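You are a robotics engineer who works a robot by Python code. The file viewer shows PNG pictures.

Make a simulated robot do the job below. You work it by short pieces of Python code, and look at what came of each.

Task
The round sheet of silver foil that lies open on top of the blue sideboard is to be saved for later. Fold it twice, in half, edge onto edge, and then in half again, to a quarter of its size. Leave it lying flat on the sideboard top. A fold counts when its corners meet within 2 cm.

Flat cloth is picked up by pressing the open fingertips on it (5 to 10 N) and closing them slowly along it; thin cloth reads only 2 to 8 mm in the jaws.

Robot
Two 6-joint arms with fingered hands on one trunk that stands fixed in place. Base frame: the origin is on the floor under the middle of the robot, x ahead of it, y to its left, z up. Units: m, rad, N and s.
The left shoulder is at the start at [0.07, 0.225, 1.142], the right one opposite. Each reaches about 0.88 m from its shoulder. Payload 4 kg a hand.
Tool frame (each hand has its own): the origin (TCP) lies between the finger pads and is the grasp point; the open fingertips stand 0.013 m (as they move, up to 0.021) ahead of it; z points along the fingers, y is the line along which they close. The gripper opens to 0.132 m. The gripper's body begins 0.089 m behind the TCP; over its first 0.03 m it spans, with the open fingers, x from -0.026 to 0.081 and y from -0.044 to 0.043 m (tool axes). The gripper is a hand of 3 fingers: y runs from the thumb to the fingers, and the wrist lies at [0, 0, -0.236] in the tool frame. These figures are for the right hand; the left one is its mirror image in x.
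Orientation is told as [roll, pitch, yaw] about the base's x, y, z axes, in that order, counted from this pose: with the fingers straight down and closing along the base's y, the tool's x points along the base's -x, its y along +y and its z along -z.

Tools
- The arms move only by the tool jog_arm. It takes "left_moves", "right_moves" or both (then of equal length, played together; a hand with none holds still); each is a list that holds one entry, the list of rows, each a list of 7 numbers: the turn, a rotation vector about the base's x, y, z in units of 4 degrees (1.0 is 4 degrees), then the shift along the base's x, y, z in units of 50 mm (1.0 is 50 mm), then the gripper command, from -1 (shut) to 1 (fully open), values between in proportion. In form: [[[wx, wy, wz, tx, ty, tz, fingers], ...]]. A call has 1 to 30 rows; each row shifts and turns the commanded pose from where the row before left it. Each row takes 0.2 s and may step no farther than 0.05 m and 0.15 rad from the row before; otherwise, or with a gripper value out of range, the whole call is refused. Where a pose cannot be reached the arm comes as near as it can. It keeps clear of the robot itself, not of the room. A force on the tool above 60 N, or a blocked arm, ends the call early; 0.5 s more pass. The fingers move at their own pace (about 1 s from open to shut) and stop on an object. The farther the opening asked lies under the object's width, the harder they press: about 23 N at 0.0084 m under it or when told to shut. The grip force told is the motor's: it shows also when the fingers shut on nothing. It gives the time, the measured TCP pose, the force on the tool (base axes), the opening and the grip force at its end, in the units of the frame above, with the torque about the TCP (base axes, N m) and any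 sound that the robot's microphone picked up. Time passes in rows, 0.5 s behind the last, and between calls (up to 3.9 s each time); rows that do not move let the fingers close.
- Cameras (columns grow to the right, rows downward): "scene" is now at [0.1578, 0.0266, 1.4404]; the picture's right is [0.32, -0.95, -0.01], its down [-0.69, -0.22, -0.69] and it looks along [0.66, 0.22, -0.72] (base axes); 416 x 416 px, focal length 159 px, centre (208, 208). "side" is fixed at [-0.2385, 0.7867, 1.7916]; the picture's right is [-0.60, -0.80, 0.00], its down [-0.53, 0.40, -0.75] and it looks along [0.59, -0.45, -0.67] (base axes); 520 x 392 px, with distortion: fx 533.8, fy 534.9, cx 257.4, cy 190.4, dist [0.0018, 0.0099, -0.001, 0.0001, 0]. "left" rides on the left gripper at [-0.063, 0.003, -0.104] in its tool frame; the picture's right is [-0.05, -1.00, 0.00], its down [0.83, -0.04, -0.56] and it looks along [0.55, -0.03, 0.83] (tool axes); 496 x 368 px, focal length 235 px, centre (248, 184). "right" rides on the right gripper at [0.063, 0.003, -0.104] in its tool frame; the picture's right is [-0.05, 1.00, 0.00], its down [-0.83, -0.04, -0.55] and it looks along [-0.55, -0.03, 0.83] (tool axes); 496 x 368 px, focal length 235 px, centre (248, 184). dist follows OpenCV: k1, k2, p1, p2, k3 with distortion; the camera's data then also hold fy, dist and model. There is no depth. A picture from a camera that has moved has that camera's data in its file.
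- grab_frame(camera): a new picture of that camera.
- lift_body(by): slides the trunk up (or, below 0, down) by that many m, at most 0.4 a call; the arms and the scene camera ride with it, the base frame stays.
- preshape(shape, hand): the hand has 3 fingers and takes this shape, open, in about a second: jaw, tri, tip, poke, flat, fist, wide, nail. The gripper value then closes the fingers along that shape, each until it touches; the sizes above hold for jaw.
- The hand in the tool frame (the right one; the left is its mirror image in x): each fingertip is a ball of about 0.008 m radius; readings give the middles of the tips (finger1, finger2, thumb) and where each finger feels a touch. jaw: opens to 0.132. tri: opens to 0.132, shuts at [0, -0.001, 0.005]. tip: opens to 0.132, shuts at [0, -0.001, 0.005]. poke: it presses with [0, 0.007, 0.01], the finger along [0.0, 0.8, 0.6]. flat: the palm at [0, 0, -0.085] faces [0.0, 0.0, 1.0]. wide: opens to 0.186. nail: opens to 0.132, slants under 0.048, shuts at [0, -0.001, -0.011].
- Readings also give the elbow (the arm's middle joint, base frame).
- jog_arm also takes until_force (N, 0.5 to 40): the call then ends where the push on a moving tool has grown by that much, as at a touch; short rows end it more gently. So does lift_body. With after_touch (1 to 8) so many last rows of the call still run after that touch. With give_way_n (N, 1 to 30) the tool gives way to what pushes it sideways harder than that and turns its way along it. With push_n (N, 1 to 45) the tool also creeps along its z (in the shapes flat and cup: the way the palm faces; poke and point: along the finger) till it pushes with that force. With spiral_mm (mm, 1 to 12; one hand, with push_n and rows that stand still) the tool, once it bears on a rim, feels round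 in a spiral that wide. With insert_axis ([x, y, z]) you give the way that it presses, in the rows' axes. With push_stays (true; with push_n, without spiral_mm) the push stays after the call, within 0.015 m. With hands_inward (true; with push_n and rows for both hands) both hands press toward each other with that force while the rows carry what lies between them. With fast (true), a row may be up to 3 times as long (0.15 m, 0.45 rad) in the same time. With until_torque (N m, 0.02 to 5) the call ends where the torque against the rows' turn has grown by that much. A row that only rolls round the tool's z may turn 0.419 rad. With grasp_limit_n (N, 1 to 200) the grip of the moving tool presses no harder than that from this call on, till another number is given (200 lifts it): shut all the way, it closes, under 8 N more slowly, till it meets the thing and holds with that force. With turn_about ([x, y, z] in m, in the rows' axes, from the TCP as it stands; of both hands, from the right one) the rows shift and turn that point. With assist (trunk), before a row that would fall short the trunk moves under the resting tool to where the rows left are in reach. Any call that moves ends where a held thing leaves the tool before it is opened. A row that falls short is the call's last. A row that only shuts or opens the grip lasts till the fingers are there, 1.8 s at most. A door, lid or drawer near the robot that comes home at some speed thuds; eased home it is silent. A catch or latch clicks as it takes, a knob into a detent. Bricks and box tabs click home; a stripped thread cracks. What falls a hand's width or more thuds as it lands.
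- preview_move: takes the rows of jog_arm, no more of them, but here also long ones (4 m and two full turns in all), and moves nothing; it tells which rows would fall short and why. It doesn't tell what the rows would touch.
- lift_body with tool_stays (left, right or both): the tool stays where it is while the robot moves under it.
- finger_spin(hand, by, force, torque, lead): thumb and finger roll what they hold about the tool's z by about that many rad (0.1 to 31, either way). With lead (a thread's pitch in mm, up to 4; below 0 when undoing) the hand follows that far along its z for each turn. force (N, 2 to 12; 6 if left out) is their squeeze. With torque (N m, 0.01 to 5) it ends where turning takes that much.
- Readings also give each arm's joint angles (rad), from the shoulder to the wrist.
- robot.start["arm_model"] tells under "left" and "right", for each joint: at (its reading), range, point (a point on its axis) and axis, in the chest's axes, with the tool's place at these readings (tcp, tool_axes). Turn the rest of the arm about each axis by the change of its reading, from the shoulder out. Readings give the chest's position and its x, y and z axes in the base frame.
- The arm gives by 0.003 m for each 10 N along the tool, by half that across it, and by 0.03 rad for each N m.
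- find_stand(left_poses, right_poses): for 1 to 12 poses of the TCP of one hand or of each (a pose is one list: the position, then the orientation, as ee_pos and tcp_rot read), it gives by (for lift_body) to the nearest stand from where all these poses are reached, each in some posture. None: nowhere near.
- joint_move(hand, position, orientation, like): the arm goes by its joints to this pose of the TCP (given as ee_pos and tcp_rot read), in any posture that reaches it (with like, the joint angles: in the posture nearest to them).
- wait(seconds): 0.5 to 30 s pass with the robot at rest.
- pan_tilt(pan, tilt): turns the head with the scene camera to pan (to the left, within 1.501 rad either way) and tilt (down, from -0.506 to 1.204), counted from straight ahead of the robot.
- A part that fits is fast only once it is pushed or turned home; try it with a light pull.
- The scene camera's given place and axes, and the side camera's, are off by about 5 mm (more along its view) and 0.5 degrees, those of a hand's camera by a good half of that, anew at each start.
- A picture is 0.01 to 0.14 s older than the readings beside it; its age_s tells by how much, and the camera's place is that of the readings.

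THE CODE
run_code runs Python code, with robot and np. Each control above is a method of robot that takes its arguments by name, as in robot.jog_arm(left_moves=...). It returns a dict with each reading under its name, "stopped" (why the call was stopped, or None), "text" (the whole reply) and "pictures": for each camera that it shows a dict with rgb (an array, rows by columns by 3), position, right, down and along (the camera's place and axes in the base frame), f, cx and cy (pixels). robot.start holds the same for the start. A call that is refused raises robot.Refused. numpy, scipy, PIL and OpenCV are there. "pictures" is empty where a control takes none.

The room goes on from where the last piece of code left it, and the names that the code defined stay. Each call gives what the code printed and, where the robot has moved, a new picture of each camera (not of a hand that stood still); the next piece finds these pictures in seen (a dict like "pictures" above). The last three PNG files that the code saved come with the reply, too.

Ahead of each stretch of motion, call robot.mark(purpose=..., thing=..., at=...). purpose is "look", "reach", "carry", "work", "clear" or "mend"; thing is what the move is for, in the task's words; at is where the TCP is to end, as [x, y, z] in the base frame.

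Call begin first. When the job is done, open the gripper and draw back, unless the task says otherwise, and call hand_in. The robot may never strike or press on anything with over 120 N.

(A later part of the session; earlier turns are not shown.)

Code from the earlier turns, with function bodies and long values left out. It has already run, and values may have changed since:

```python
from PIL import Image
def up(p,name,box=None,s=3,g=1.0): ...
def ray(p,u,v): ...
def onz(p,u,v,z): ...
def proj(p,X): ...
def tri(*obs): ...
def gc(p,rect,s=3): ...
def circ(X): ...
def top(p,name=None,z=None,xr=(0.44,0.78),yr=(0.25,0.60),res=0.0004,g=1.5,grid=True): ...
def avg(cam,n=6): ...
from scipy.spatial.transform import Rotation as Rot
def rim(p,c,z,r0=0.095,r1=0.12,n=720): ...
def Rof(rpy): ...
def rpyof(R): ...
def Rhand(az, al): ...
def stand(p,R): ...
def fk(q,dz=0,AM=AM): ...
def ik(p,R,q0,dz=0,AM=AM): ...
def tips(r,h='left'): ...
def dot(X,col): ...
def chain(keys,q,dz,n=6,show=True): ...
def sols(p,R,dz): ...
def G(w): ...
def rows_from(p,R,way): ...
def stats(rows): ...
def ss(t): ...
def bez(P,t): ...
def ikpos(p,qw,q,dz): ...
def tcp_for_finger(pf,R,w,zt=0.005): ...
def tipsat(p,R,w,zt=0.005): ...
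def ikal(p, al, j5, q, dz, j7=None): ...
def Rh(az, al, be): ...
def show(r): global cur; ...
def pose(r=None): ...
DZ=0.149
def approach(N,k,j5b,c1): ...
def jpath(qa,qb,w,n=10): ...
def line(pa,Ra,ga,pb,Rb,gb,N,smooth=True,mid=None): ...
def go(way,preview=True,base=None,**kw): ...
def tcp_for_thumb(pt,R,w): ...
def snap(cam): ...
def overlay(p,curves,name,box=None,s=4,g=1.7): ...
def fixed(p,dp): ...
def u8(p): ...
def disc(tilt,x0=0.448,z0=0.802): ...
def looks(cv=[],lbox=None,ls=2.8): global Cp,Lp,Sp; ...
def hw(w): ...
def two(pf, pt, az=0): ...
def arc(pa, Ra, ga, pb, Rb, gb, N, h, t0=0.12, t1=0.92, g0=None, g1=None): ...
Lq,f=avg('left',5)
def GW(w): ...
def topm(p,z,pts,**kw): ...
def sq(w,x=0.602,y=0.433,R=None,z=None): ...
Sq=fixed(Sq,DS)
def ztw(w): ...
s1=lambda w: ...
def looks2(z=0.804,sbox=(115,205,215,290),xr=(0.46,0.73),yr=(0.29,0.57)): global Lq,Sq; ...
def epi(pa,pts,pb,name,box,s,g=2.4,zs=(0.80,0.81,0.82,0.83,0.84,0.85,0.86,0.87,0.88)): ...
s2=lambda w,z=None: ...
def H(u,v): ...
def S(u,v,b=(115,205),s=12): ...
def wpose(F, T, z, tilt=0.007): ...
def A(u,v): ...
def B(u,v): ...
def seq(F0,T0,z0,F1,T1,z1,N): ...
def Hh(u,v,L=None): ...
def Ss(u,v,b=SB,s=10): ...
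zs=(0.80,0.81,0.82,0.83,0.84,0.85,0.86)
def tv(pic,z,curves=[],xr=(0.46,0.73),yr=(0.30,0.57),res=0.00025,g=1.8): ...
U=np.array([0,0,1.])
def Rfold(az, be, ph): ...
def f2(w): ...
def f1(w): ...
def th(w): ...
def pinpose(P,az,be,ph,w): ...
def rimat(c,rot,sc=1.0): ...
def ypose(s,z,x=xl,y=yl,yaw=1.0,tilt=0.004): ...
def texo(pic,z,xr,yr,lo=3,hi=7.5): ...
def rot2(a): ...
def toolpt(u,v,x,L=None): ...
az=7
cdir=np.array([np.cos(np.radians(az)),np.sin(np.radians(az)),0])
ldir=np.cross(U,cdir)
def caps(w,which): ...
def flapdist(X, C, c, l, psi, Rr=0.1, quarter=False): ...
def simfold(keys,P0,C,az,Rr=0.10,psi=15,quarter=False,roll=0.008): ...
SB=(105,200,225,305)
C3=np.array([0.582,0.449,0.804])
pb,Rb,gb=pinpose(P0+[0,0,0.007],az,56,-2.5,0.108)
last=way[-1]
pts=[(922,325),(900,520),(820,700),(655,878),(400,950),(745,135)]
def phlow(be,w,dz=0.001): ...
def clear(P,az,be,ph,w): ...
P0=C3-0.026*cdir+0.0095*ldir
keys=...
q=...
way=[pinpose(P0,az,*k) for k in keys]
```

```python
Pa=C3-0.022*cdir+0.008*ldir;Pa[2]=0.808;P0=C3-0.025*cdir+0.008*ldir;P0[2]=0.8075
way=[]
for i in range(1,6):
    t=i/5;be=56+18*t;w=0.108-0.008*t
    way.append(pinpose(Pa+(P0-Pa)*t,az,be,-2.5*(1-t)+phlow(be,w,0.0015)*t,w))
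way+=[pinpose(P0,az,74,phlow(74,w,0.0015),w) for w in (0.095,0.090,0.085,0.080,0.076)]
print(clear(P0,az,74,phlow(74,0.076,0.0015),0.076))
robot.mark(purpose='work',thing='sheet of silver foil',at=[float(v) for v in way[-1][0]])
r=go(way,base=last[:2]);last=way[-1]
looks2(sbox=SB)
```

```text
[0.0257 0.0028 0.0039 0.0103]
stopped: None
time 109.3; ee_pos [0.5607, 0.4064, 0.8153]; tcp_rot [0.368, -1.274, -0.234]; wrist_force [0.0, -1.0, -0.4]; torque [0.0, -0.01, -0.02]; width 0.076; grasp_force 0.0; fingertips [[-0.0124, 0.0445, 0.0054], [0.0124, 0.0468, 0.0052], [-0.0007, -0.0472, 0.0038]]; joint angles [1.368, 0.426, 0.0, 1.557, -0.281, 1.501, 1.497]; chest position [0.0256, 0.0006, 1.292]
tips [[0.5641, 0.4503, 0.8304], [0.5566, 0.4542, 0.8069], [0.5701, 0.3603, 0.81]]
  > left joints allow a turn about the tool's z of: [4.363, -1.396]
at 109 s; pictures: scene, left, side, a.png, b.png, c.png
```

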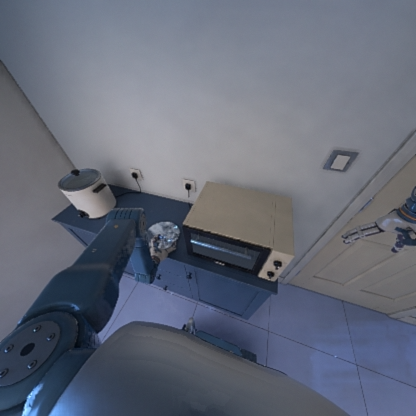

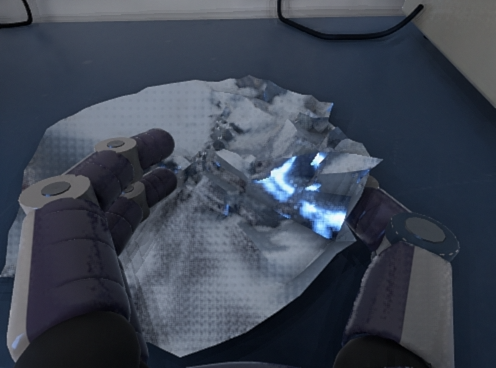

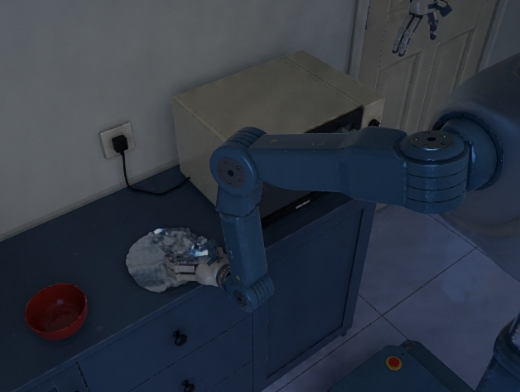

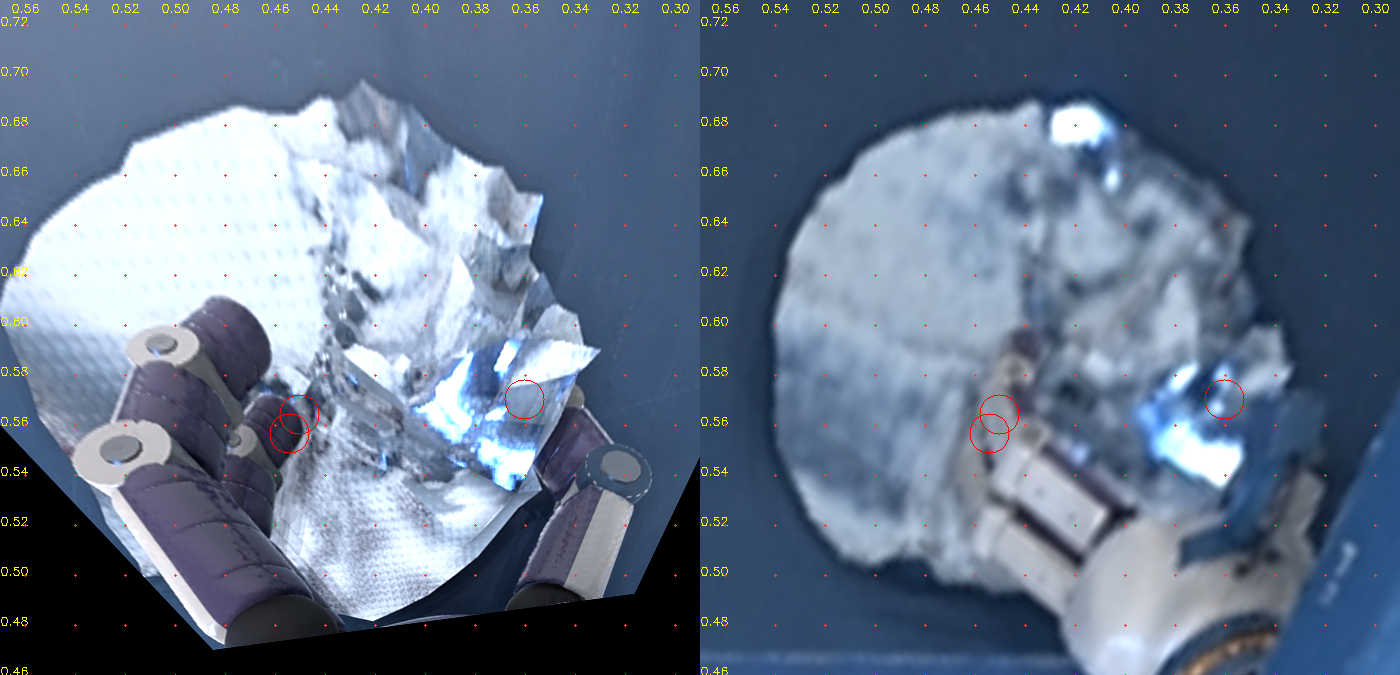

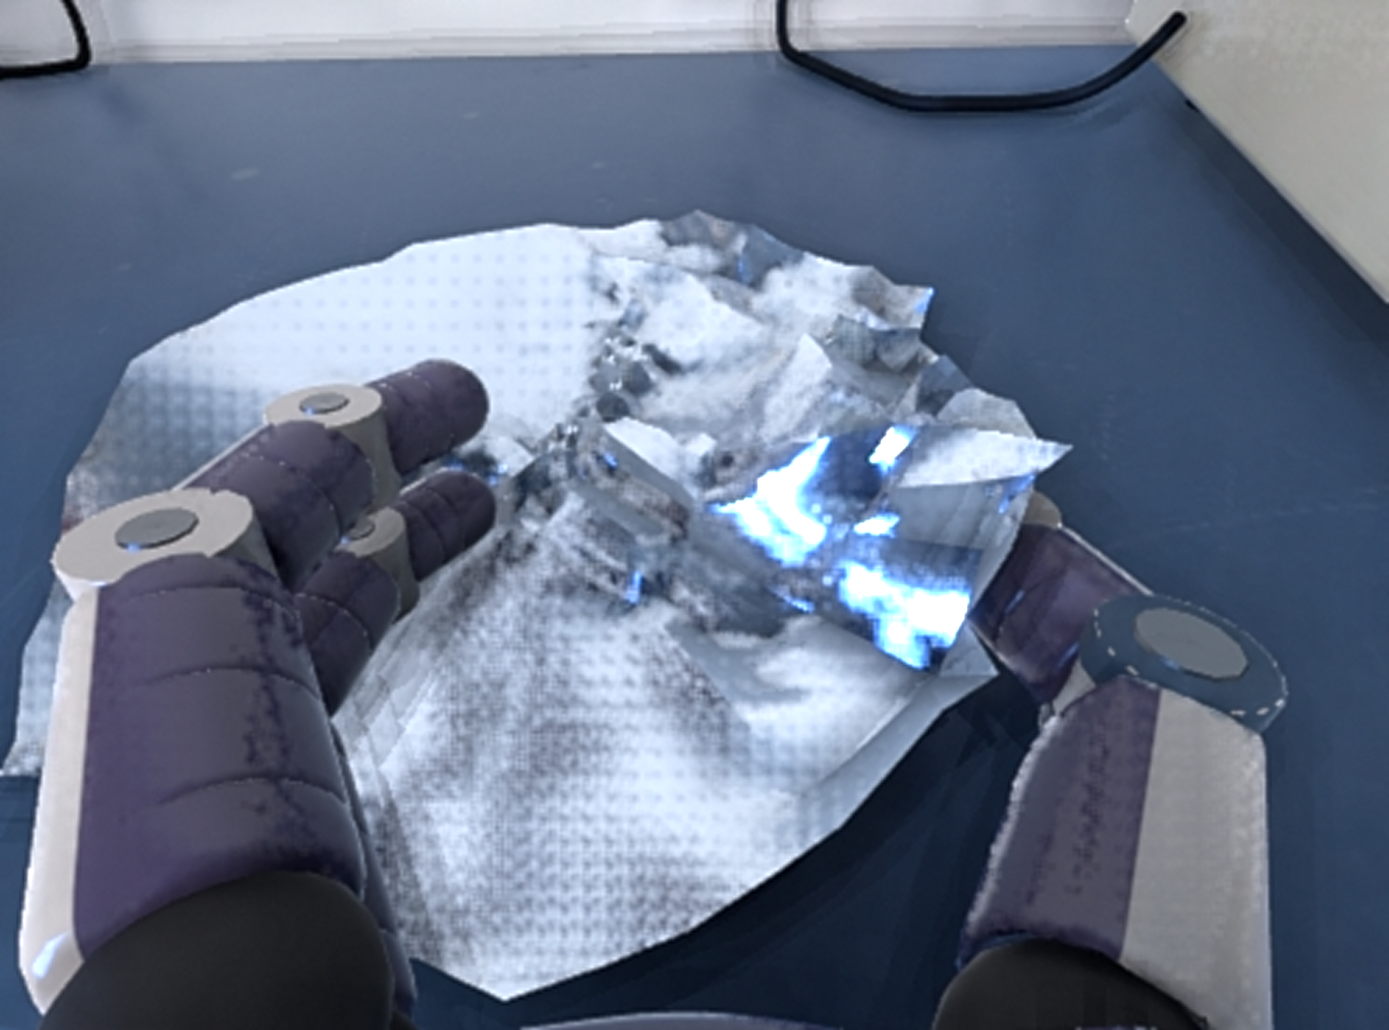

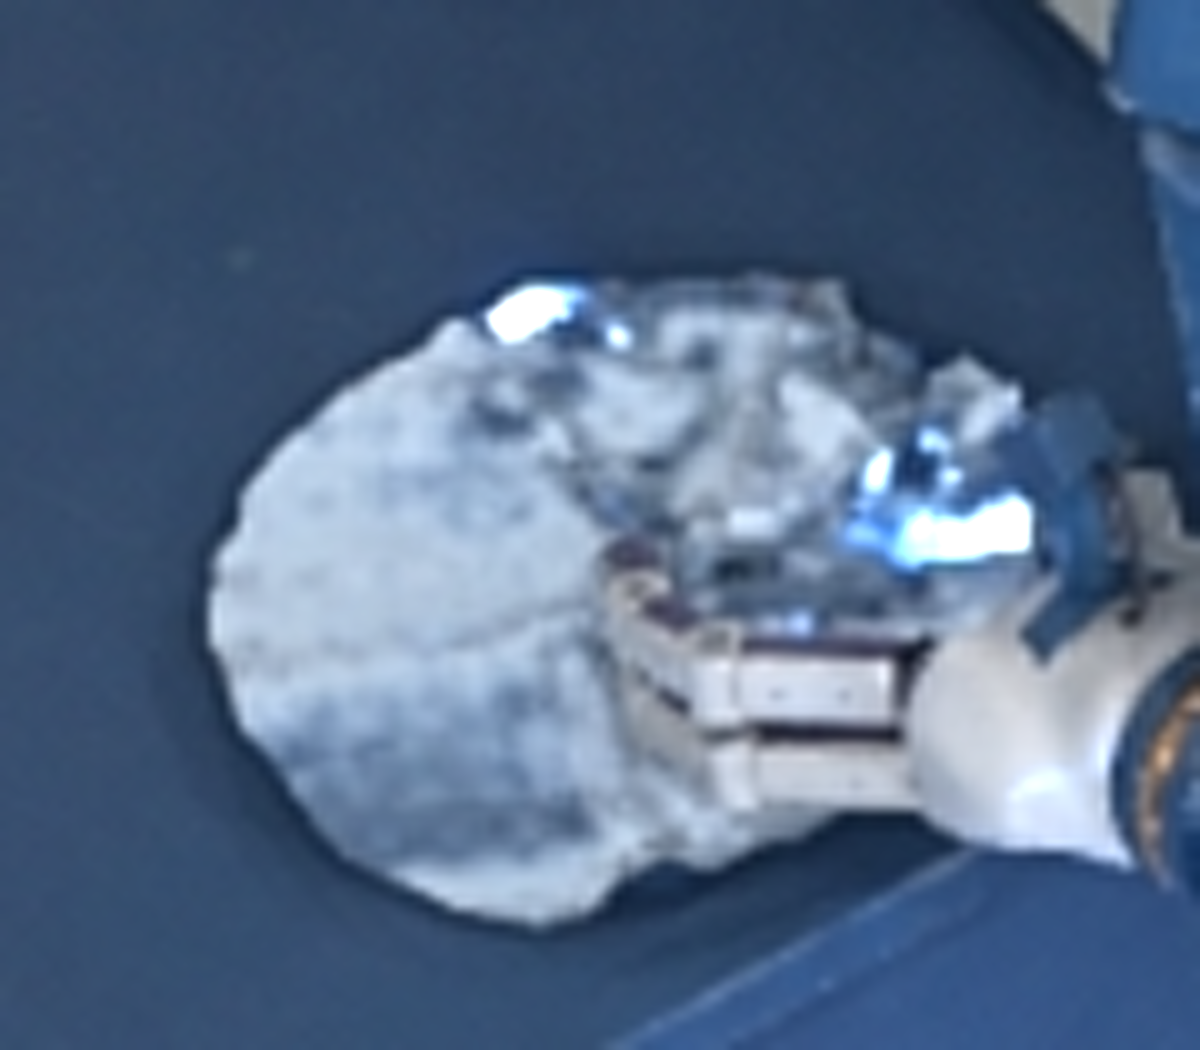

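```python
def rollabout(base,Pin,azc,th,w0,w,roll=0.008,dz=0):
    p,R,_=base;c=np.array([np.cos(np.radians(azc)),np.sin(np.radians(azc)),0]);l=np.cross(U,c)
    Rn=Rot.from_rotvec(-c*np.radians(th)).as_matrix()@R
    return np.array(Pin)+l*roll*np.radians(th)+[0,0,dz]-Rn@f2(w),Rn,GW(w)
def clear2(p,R,w):
    out=[]
    for nm in ('f1','f2','t'):
        F=caps(w,nm)[5:];X=p+F[:,:3]@R.T;dx=np.maximum(0.47-X[:,0],0);out.append((np.hypot(dx,np.maximum(X[:,2]-0.80,0))-F[:,3]).min())
    Bd=np.array([[x,y,z] for x in (-0.081,0.026) for y in (-0.044,0.044) for z in np.linspace(-0.089,-0.14,6)]);X=p+Bd@R.T
    out.append(np.hypot(np.maximum(0.47-X[:,0],0),np.maximum(X[:,2]-0.80,0)).min());return np.round(out,4)
base1=last;q=np.array([1.368,0.426,0,1.557,-0.281,1.501,1.497])
for th_ in (0,15,30,45,55,65):
    w=0.076-0.00012*th_;p,R,g=rollabout(base1,P0,-14,th_,0.076,w);q,e=ik(p,R,q,DZ);print(th_,np.round(q,2),round(e,4),clear2(p,R,w),np.round(p+R@th(w),3),np.round(R[:,2],2))
for a_ in (-14,-5,5):
  for be,ph in ((62,45),(68,50),(58,50)):
    p,R,g=pinpose(P0,a_,be,ph,0.02);q,e=ik(p,R,q,DZ);print(a_,be,ph,np.round(q,2),round(e,4),clear2(p,R,0.02))
```

```text
0 [ 1.37  0.43  0.    1.56 -0.28  1.5   1.49] 0.0 [0.0257 0.0028 0.0039 0.0103] [0.57  0.361 0.809] [ 0.95  0.15 -0.27]
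15 [ 1.48  0.54  0.    1.63 -0.47  1.36  1.7 ] 0.0 [0.0259 0.0037 0.0271 0.0293] [0.571 0.368 0.831] [ 0.93  0.07 -0.36]
30 [ 1.57  0.67  0.    1.64 -0.69  1.2   1.95] 0.0 [0.0242 0.0043 0.0475 0.036 ] [0.573 0.381 0.851] [ 0.91 -0.03 -0.42]
45 [ 1.63  0.77  0.    1.58 -0.93  1.07  2.28] 0.0 [0.0207 0.0045 0.0637 0.0405] [0.577 0.397 0.867] [ 0.88 -0.15 -0.46]
55 [ 1.63  0.81  0.    1.51 -1.11  1.03  2.55] 0.0 [0.0175 0.0044 0.0717 0.0422] [0.58  0.41  0.875] [ 0.86 -0.23 -0.46]
65 [ 1.61  0.83  0.    1.42 -1.26  1.03  2.85] 0.0 [0.0137 0.0041 0.0773 0.0427] [0.583 0.424 0.881] [ 0.84 -0.3  -0.45]
-14 62 45 [ 1.29  0.75  0.    1.01 -1.4   1.36  2.8 ] 0.0 [0.0173 0.0024 0.0366 0.0114]
-14 68 50 [ 1.21  0.72  0.    0.98 -1.25  1.47  2.85] 0.0 [0.0152 0.0009 0.037  0.0016]
-14 58 50 [ 1.24  0.74  0.    0.89 -1.47  1.4   2.98] 0.0 [0.0155 0.0024 0.0379 0.0117]
-5 62 45 [ 1.36  0.76  0.    1.19 -1.25  1.31  2.68] 0.0 [0.0173 0.0024 0.0366 0.0114]
-5 68 50 [ 1.28  0.72  0.    1.16 -1.11  1.43  2.73] 0.0 [0.0152 0.0009 0.037  0.0036]
-5 58 50 [ 1.33  0.76  0.    1.1  -1.35  1.32  2.86] 0.0 [0.0155 0.0024 0.0379 0.0117]
5 62 45 [ 1.42  0.74  0.    1.35 -1.05  1.29  2.56] 0.0 [0.0173 0.0024 0.0366 0.0133]
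5 68 50 [ 1.33  0.69  0.    1.32 -0.91  1.43  2.63] 0.0 [0.0152 0.0009 0.037  0.0093]
5 58 50 [ 1.4   0.76  0.    1.28 -1.16  1.28  2.73] 0.0 [0.0155 0.0024 0.0379 0.0127]
at 109 s; pictures: none, as the robot has not moved
```

```python
way=[rollabout(base1,P0,-14,t,0.076,0.076-0.00016*t,dz=-0.0015*min(1,(i+1)/2)) for i,t in enumerate((1,3,7,12,17,22,27,32))]
robot.mark(purpose='work',thing='sheet of silver foil',at=[float(v) for v in way[-1][0]])
r=go(way,base=last[:2]);last=way[-1]
looks2(sbox=SB)
```

```text
stopped: None
time 111.4; ee_pos [0.5629, 0.4226, 0.8373]; tcp_rot [-0.753, -0.944, 0.803]; wrist_force [0.3, -0.4, 2.8]; torque [0.05, 0.0, 0.02]; width 0.0713; grasp_force 0.0; fingertips [[-0.0117, 0.0444, 0.0046], [0.0125, 0.042, 0.0059], [0.0002, -0.0448, 0.0043]]; joint angles [1.578, 0.681, 0.0, 1.628, -0.719, 1.182, 1.99]; chest position [0.0242, -0.0002, 1.2904]
tips [[0.5656, 0.4675, 0.827], [0.5572, 0.4551, 0.8078], [0.573, 0.3817, 0.8533]]
  > left_touch: [-, [0.0156, 0.0431, 0.0147], -]
  > left joints allow a turn about the tool's z of: [4.887, -0.873]
at 112 s; pictures: scene, left, side, a.png, b.png, c.png
```

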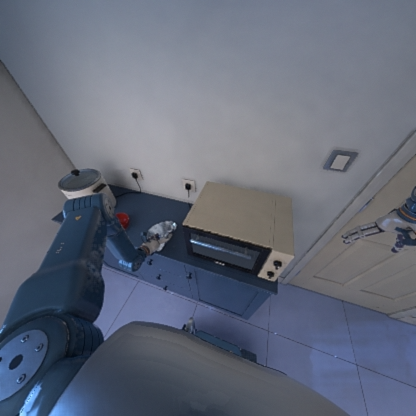

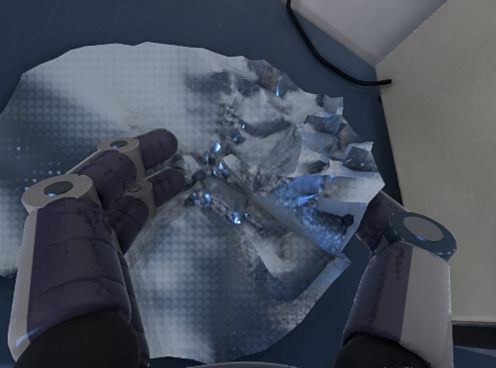

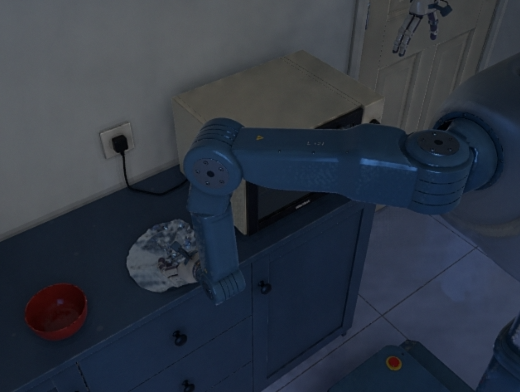

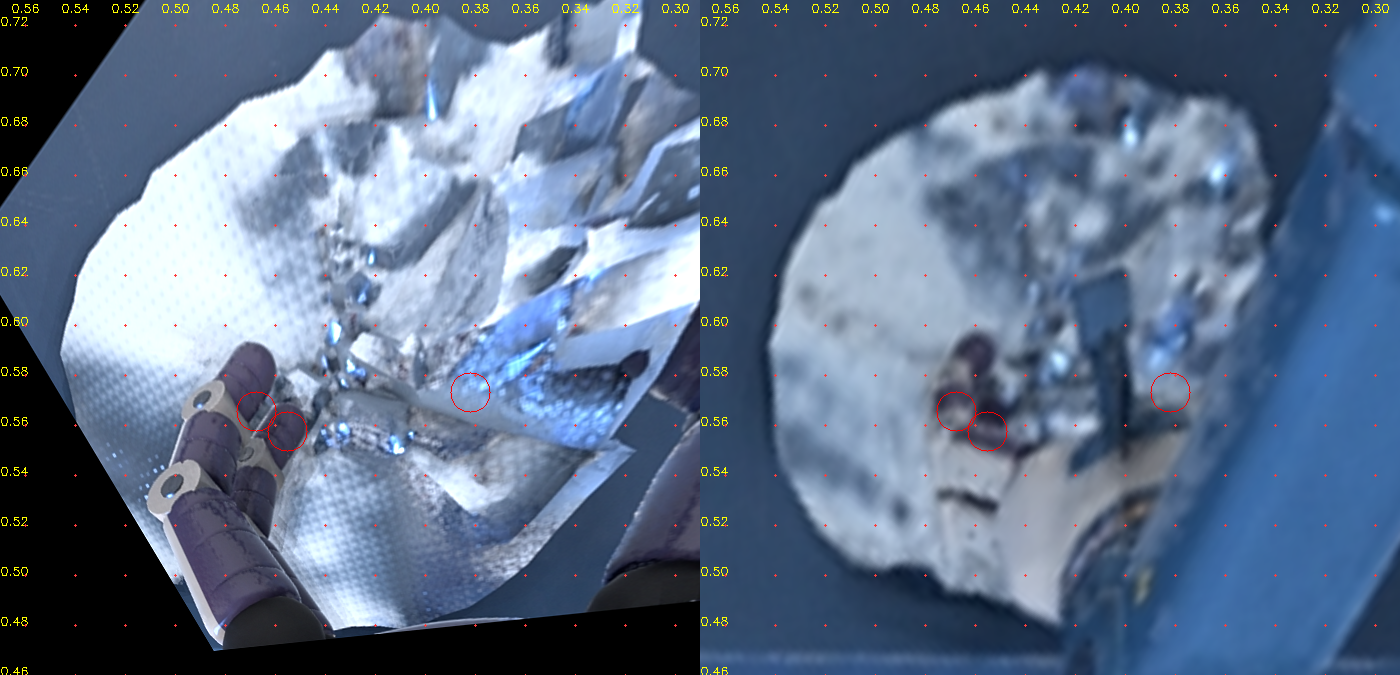

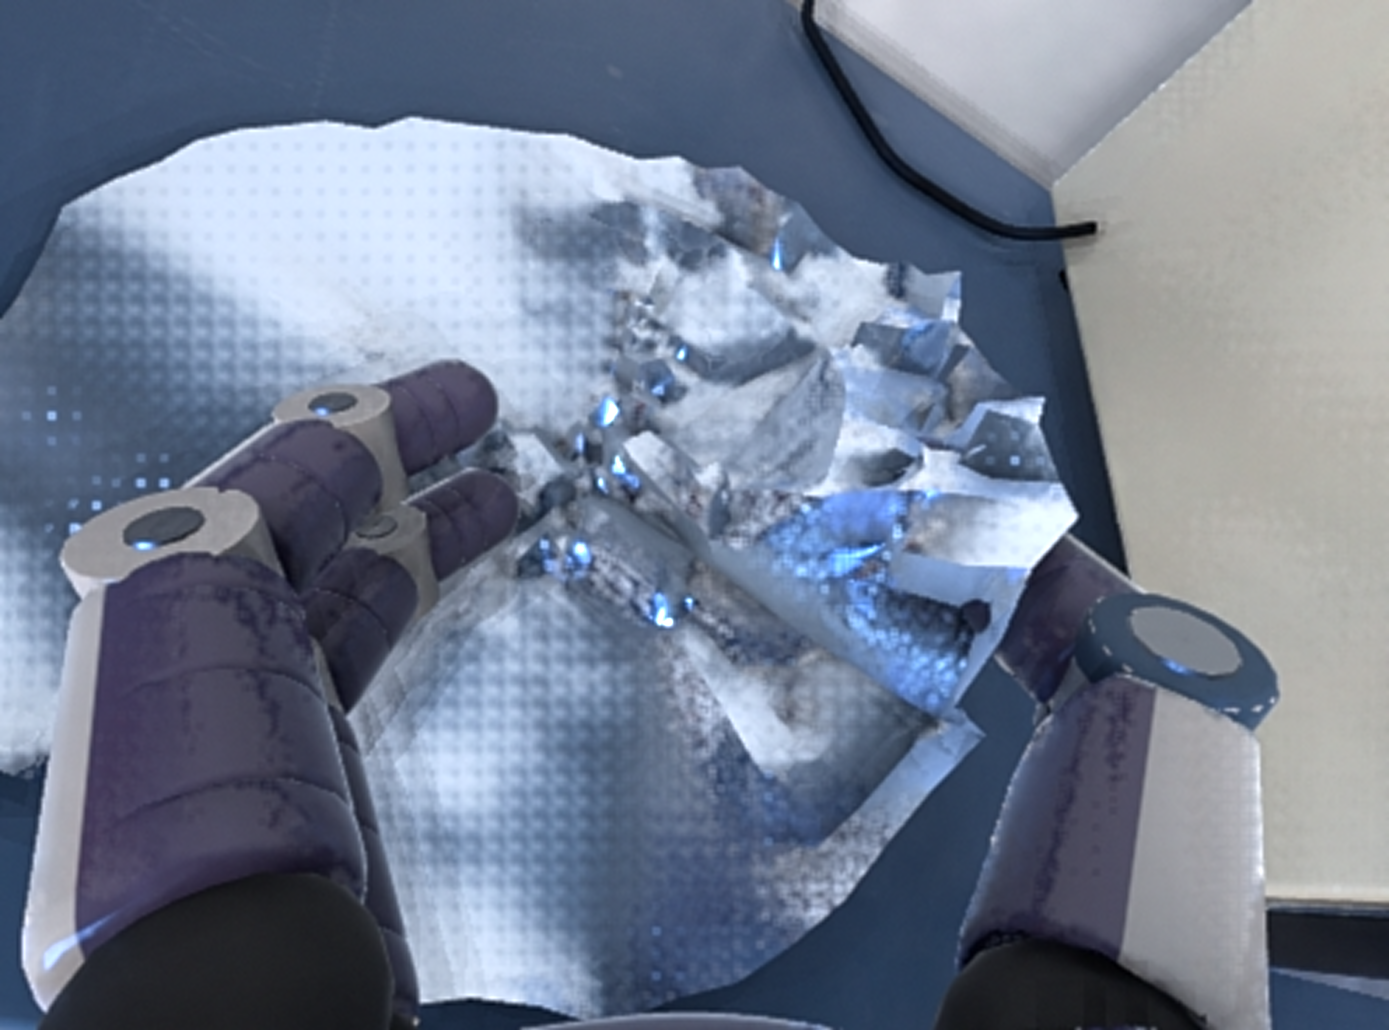

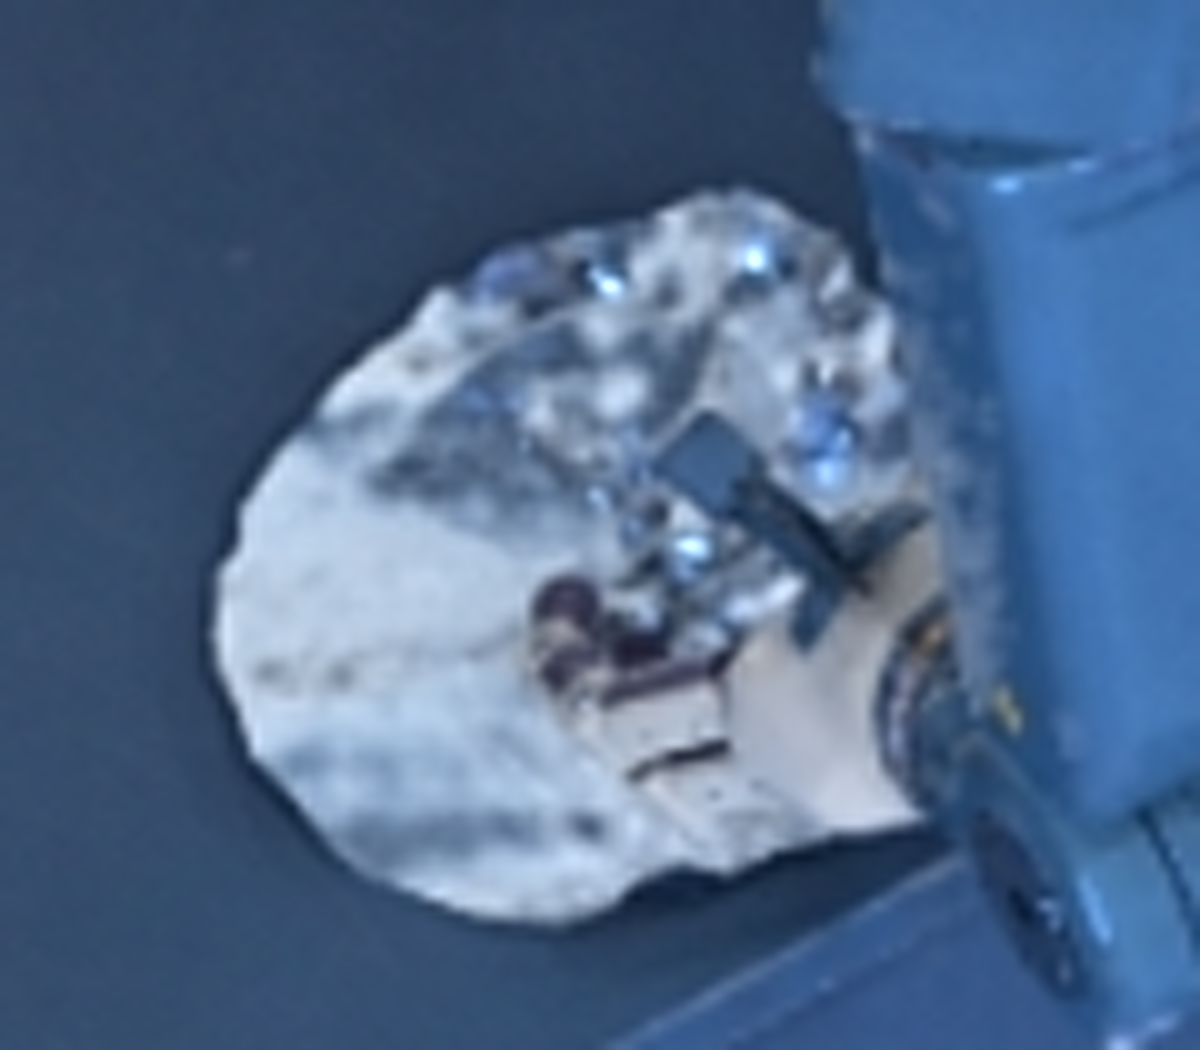

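```python
def onsph(ob,C,rad):
    o,d=ray(*ob);b=d@(C-o);D=b*b-((C-o)@(C-o)-rad*rad)
    return [np.round(o+d*(b+s*np.sqrt(max(D,0))),3) for s in (-1,1)]
Cm=onz(*Hh(590,470),0.808);print(Cm,Lq['position'])
for n,uv,rad in [('332',(378,127),0.105),('303',(570,135),0.105),('287',(680,157),0.104),('276',(740,168),0.102),('225',(960,272),0.098),('180',(1077,517),0.098),('160',(983,737),0.098),('135',(740,985),0.1),('10',(62,207),0.106)]:
    print(n,onsph(Hh(*uv),Cm,rad))
print(tri(Hh(680,157),Ss(440,287,SB)),tri(Hh(960,272),Ss(745,190,SB)))
Cq,f=avg('scene',5);up(Cq,'a.png',box=(130,205,200,265),s=16,g=2.0)
```

```text
[0.57669395 0.43678158 0.808     ] [0.494 0.457 0.932]
332 [array([0.536, 0.472, 0.898]), array([0.649, 0.513, 0.806])]
303 [array([0.538, 0.46 , 0.903]), array([0.676, 0.471, 0.813])]
287 [array([0.541, 0.453, 0.904]), array([0.68 , 0.441, 0.822])]
276 [array([0.544, 0.448, 0.904]), array([0.675, 0.426, 0.831])]
225 [array([0.553, 0.423, 0.902]), array([0.633, 0.376, 0.861])]
180 [array([0.544, 0.391, 0.888]), array([0.568, 0.359, 0.868])]
160 [array([0.519, 0.394, 0.874]), array([0.535, 0.353, 0.837])]
135 [array([0.489, 0.407, 0.846]), array([0.488, 0.393, 0.823])]
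10 [array([0.528, 0.489, 0.886]), array([0.585, 0.542, 0.809])]
(array([0.68636215, 0.43956012, 0.81881336]), [0.0012889656722134986, 0.001288965672213516]) (array([0.63071444, 0.37783899, 0.86185071]), [4.850127536143925e-05, 4.8501275361390606e-05])
at 112 s; pictures: a.png
```

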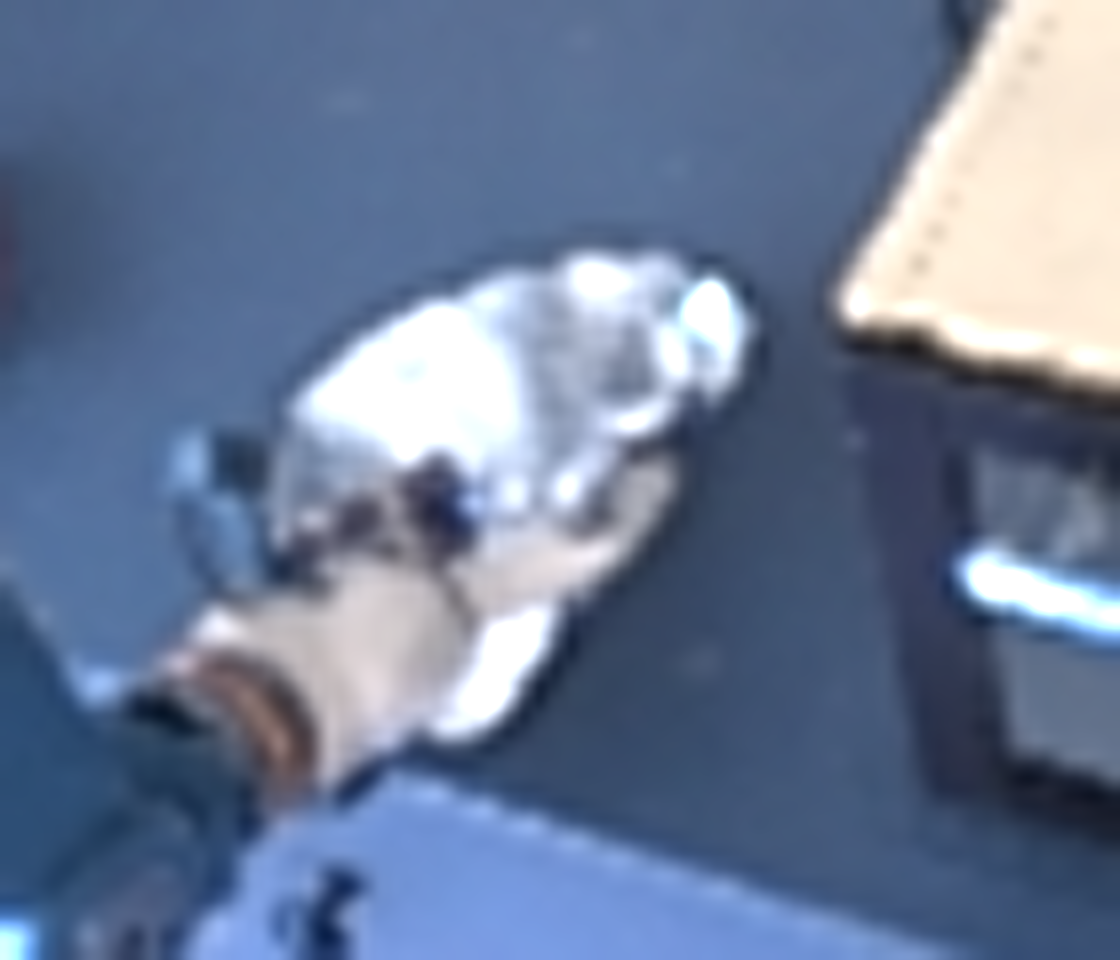

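```python
az=-14;cdir=np.array([np.cos(np.radians(az)),np.sin(np.radians(az)),0]);ldir=np.cross(U,cdir)
C3=np.array([0.577,0.437,0.804]);P1=C3-0.024*cdir+0.008*ldir;P1[2]=0.8068;print(P0,P1)
way=[rollabout(base1,P0,-14,t,0.076,0.072,dz=d_) for t,d_ in ((27,-0.001),(20,-0.0005),(13,0))]
pa,Ra,ga=way[-1];pb,Rb,gb=pinpose(P1,az,75,-4,0.072);Pa=pa+Ra@f2(0.072)
Rm=rollabout(base1,P0,-14,4,0.076,0.072)[1]
for t in (0.2,0.4,0.6,0.8,1.0):
    rv=bez([Rot.from_matrix(Ra@Rb.T).as_rotvec(),Rot.from_matrix(Rm@Rb.T).as_rotvec()*0.8,np.zeros(3)],t);R=Rot.from_rotvec(rv).as_matrix()@Rb
    P=Pa+(P1+[0,0,0.0007]-Pa)*t;way.append((P-R@f2(0.072),R,GW(0.072)));print(np.round(way[-1][0]+R@th(0.072),3),clear2(way[-1][0],R,0.072))
way+=[pinpose(P1+[0,0,-0.0007]+ldir*0.008*np.radians(max(ph,0)),az,be,ph,w) for be,ph,w in ((75,-1,0.070),(75,5,0.068),(75,11,0.066),(74,17,0.064),(73,23,0.062))]
robot.mark(purpose='work',thing='sheet of silver foil',at=[float(v) for v in way[-1][0]])
r=go(way,base=last[:2]);last=way[-1]
looks2(sbox=SB)
```

```text
[0.55621139 0.45389364 0.8075    ] [0.55564828 0.45056849 0.8068    ]
[0.567 0.367 0.824] [0.026  0.0033 0.0189 0.0261]
[0.561 0.365 0.82 ] [0.0259 0.0031 0.0148 0.0241]
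[0.554 0.363 0.817] [0.0258 0.0028 0.0115 0.0224]
[0.546 0.363 0.814] [0.0257 0.0026 0.0091 0.0212]
[0.536 0.363 0.813] [0.0256 0.0025 0.0076 0.0195]
stopped: None
time 114.7; ee_pos [0.5469, 0.4241, 0.8339]; tcp_rot [-0.969, -1.078, 0.661]; wrist_force [0.0, -1.3, 4.3]; torque [0.15, 0.03, 0.01]; width 0.0576; grasp_force 0.2; fingertips [[-0.0125, 0.0374, 0.0057], [0.0118, 0.0351, 0.0048], [-0.0006, -0.0387, 0.0039]]; joint angles [1.372, 0.721, 0.0, 1.337, -1.1, 1.395, 2.119]; chest position [0.0242, -0.0006, 1.2905]
tips [[0.5651, 0.4592, 0.8288], [0.5547, 0.4504, 0.8085], [0.5419, 0.3884, 0.8485]]
  > left_touch: [-, [0.0188, 0.0515, -0.0099], -]
  > left joints allow a turn about the tool's z of: [5.061, -0.698]
at 115 s; pictures: scene, left, side, a.png, b.png, c.png
```

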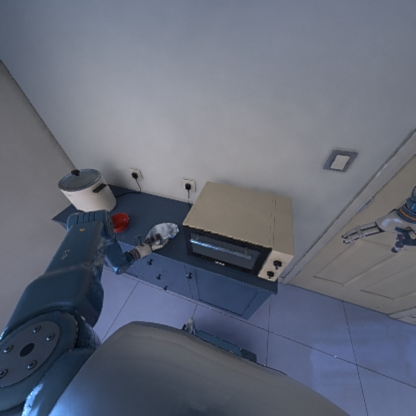

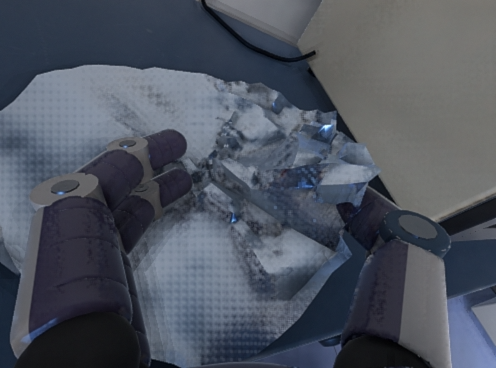

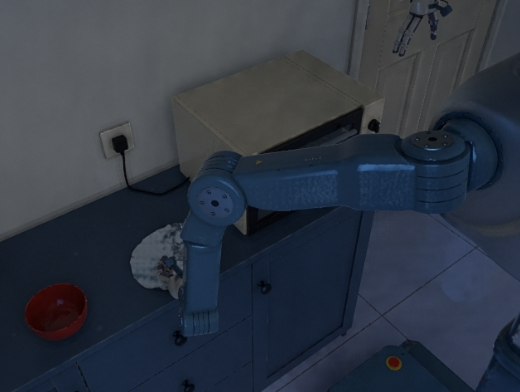

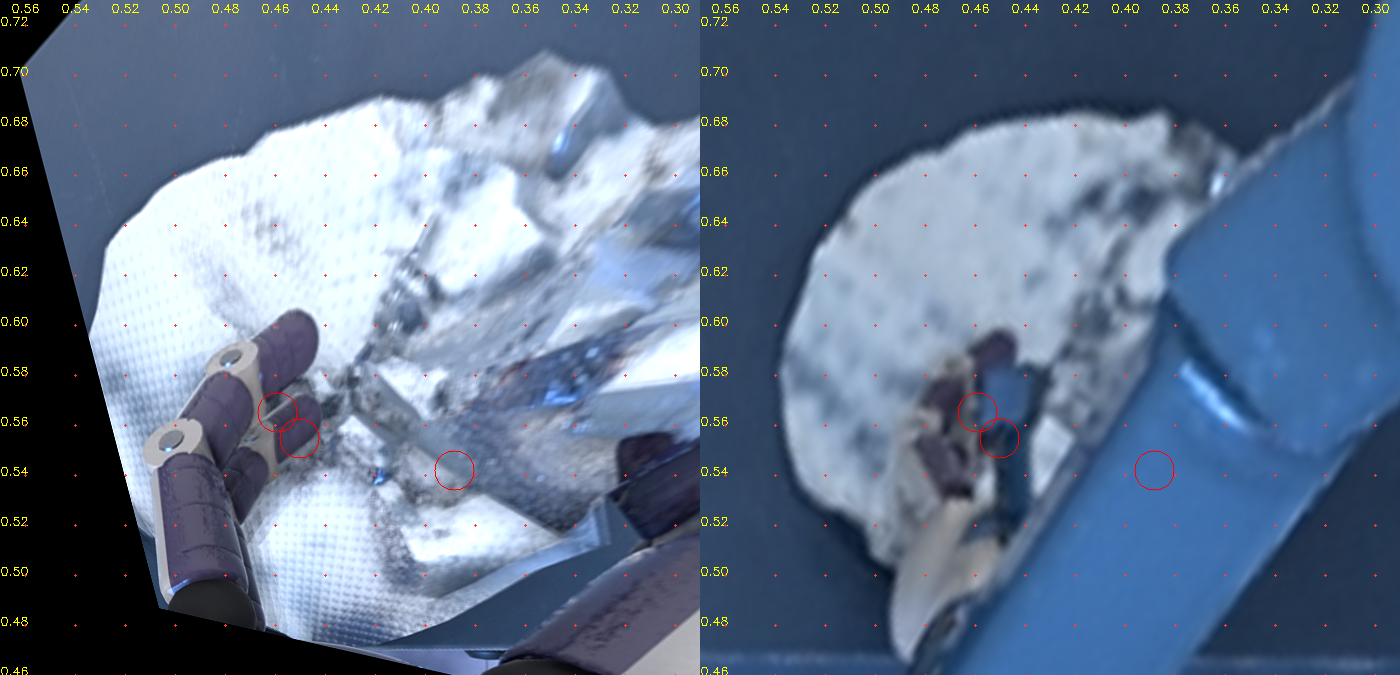

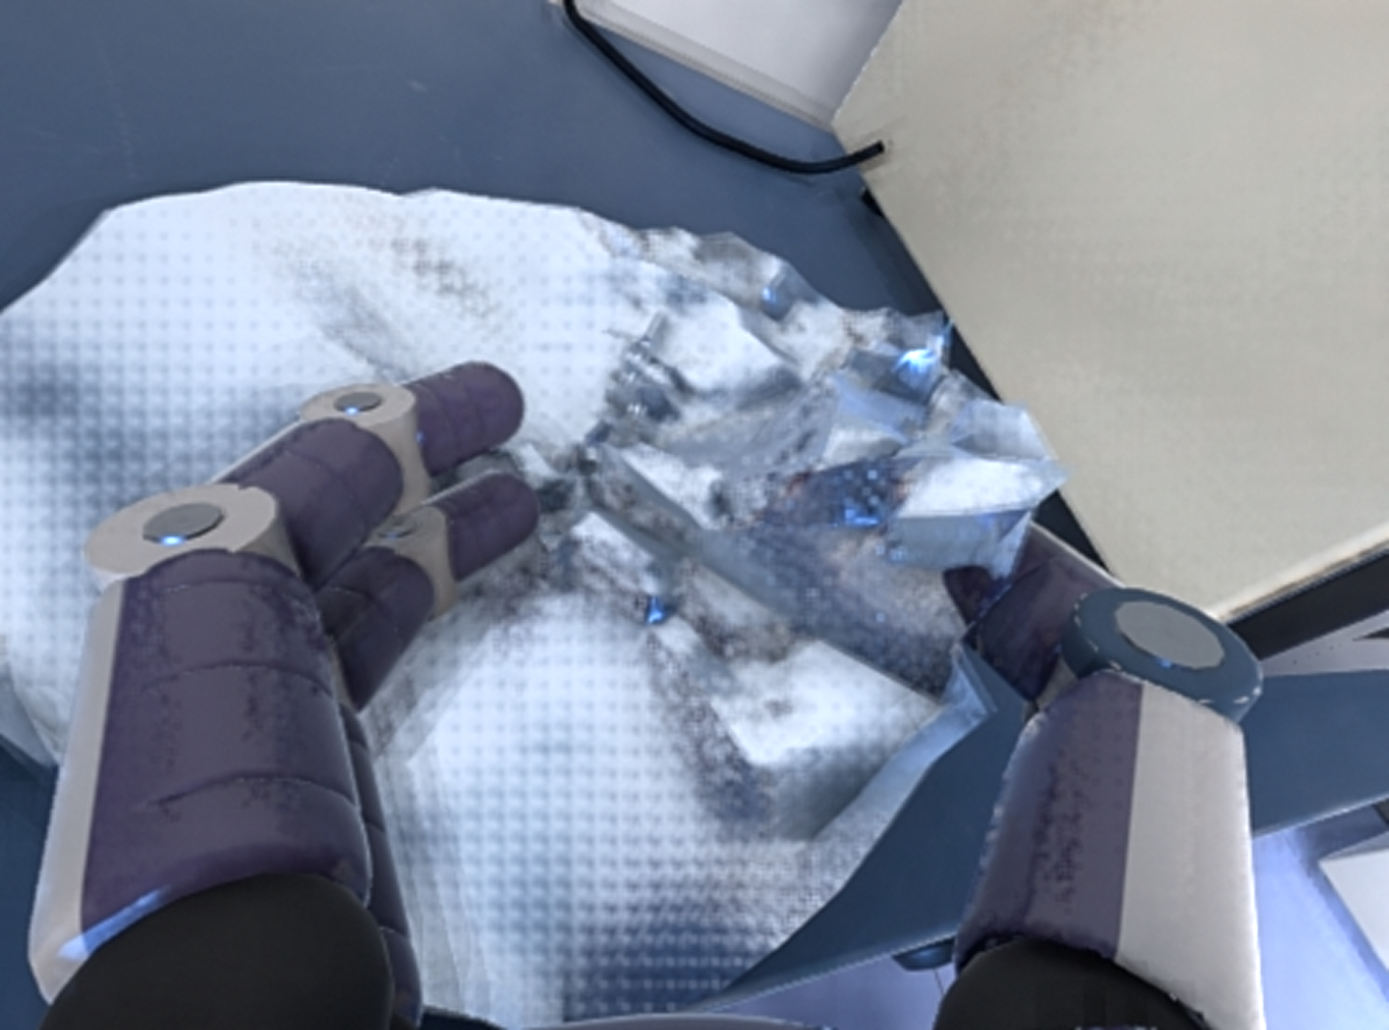

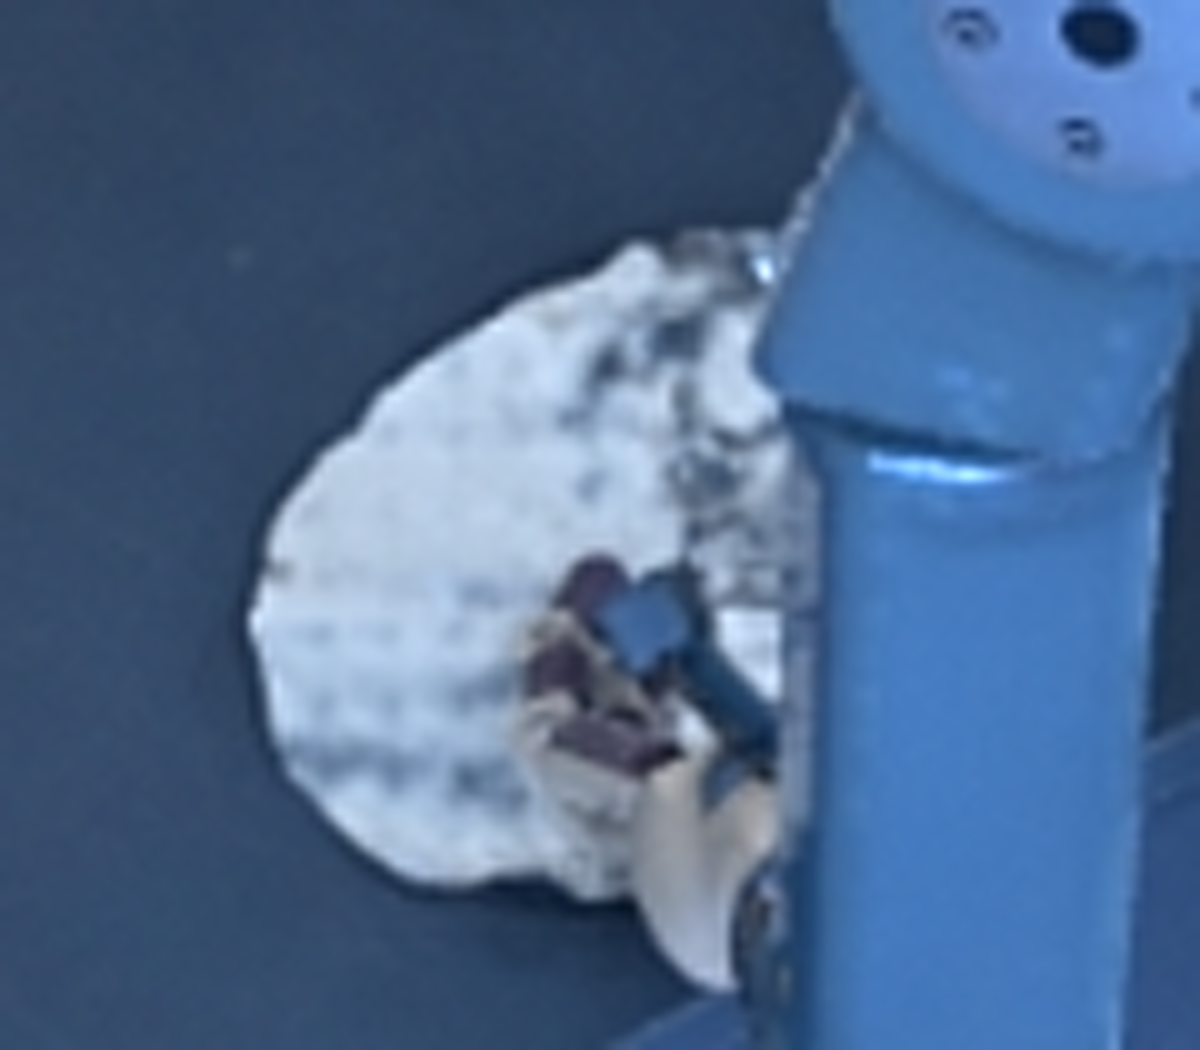

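```python
pc,Rc=pose()
print('thumb mid',toolpt(1165,637,-0.013))
print('f1 dist',toolpt(355,402,-0.022),'mid',toolpt(183,523,-0.022))
print('f2 dist',toolpt(398,528,0.002))
Cm=onz(*Hh(590,460),0.808);print(Cm,Lq['position'])
for n,uv,rad in [('332',(405,195),0.105),('303',(580,208),0.105),('287',(675,228),0.104),('276',(735,235),0.102),('225',(948,322),0.098),('180',(1067,475),0.098),('160',(993,712),0.098),('135',(790,945),0.1),('10',(103,213),0.106)]:
    X=onsph(Hh(*uv),Cm,rad)[1];print(n,X,round(np.degrees(np.arctan2(*(X-Cm)[[1,0]]))))
a=snap('left');up(a,'a.png',box=(290,130,430,290),s=8,g=1.8)
```

```text
thumb mid [-0.013      -0.05631641 -0.04682493]
f1 dist [-0.022      0.0491535 -0.0123299] mid [-0.022       0.05373293 -0.04438799]
f2 dist [ 0.002       0.04836586 -0.01040679]
[0.57589762 0.42961744 0.808     ] [0.4788 0.4789 0.9178]
332 [0.672 0.471 0.802] 23
303 [0.68 0.42 0.81] -5
287 [0.672 0.392 0.818] -21
276 [0.661 0.377 0.827] -32
225 [0.597 0.347 0.856] -76
180 [0.536 0.362 0.867] -121
160 [0.503 0.371 0.837] -141
135 [0.476 0.415 0.82 ] -172
10 [0.621 0.525 0.81 ] 65
at 115 s; pictures: a.png
```

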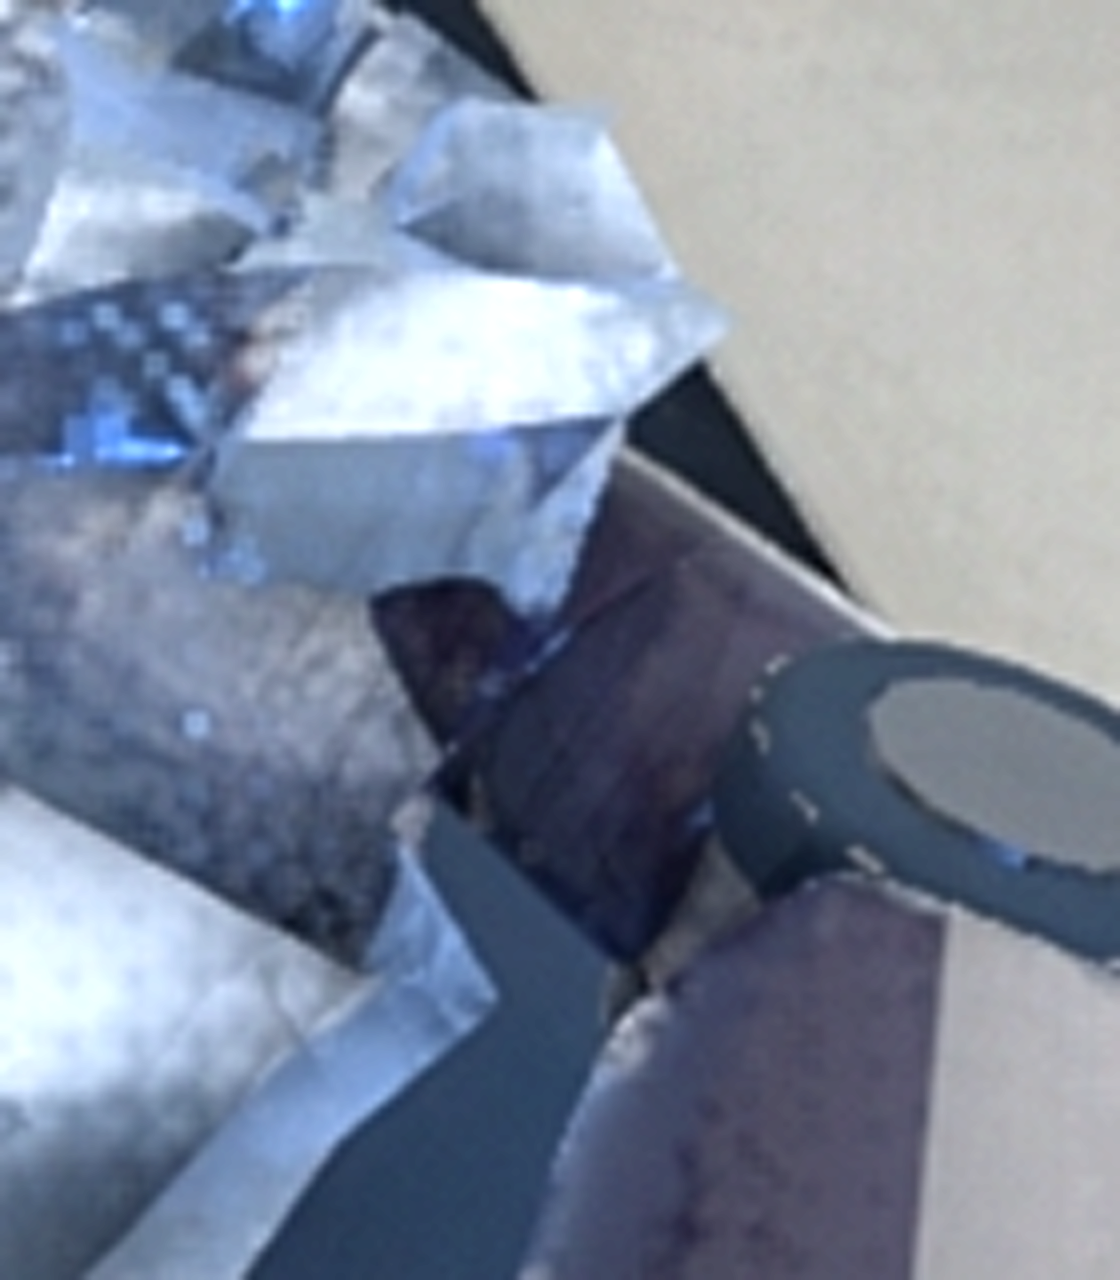

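```python
names=['Lprev','Lq1','Lq2','Lq3','Lq4','Lq5','Lq6','Lq7','Lp']
ims=[np.clip(np.asarray(globals()[n]['rgb'],float)*1.6,0,255).astype(np.uint8) for n in names]
Image.fromarray(np.vstack([np.hstack(ims[i:i+3]) for i in (0,3,6)])).save('a.png')
```

```text
at 115 s; pictures: a.png
```

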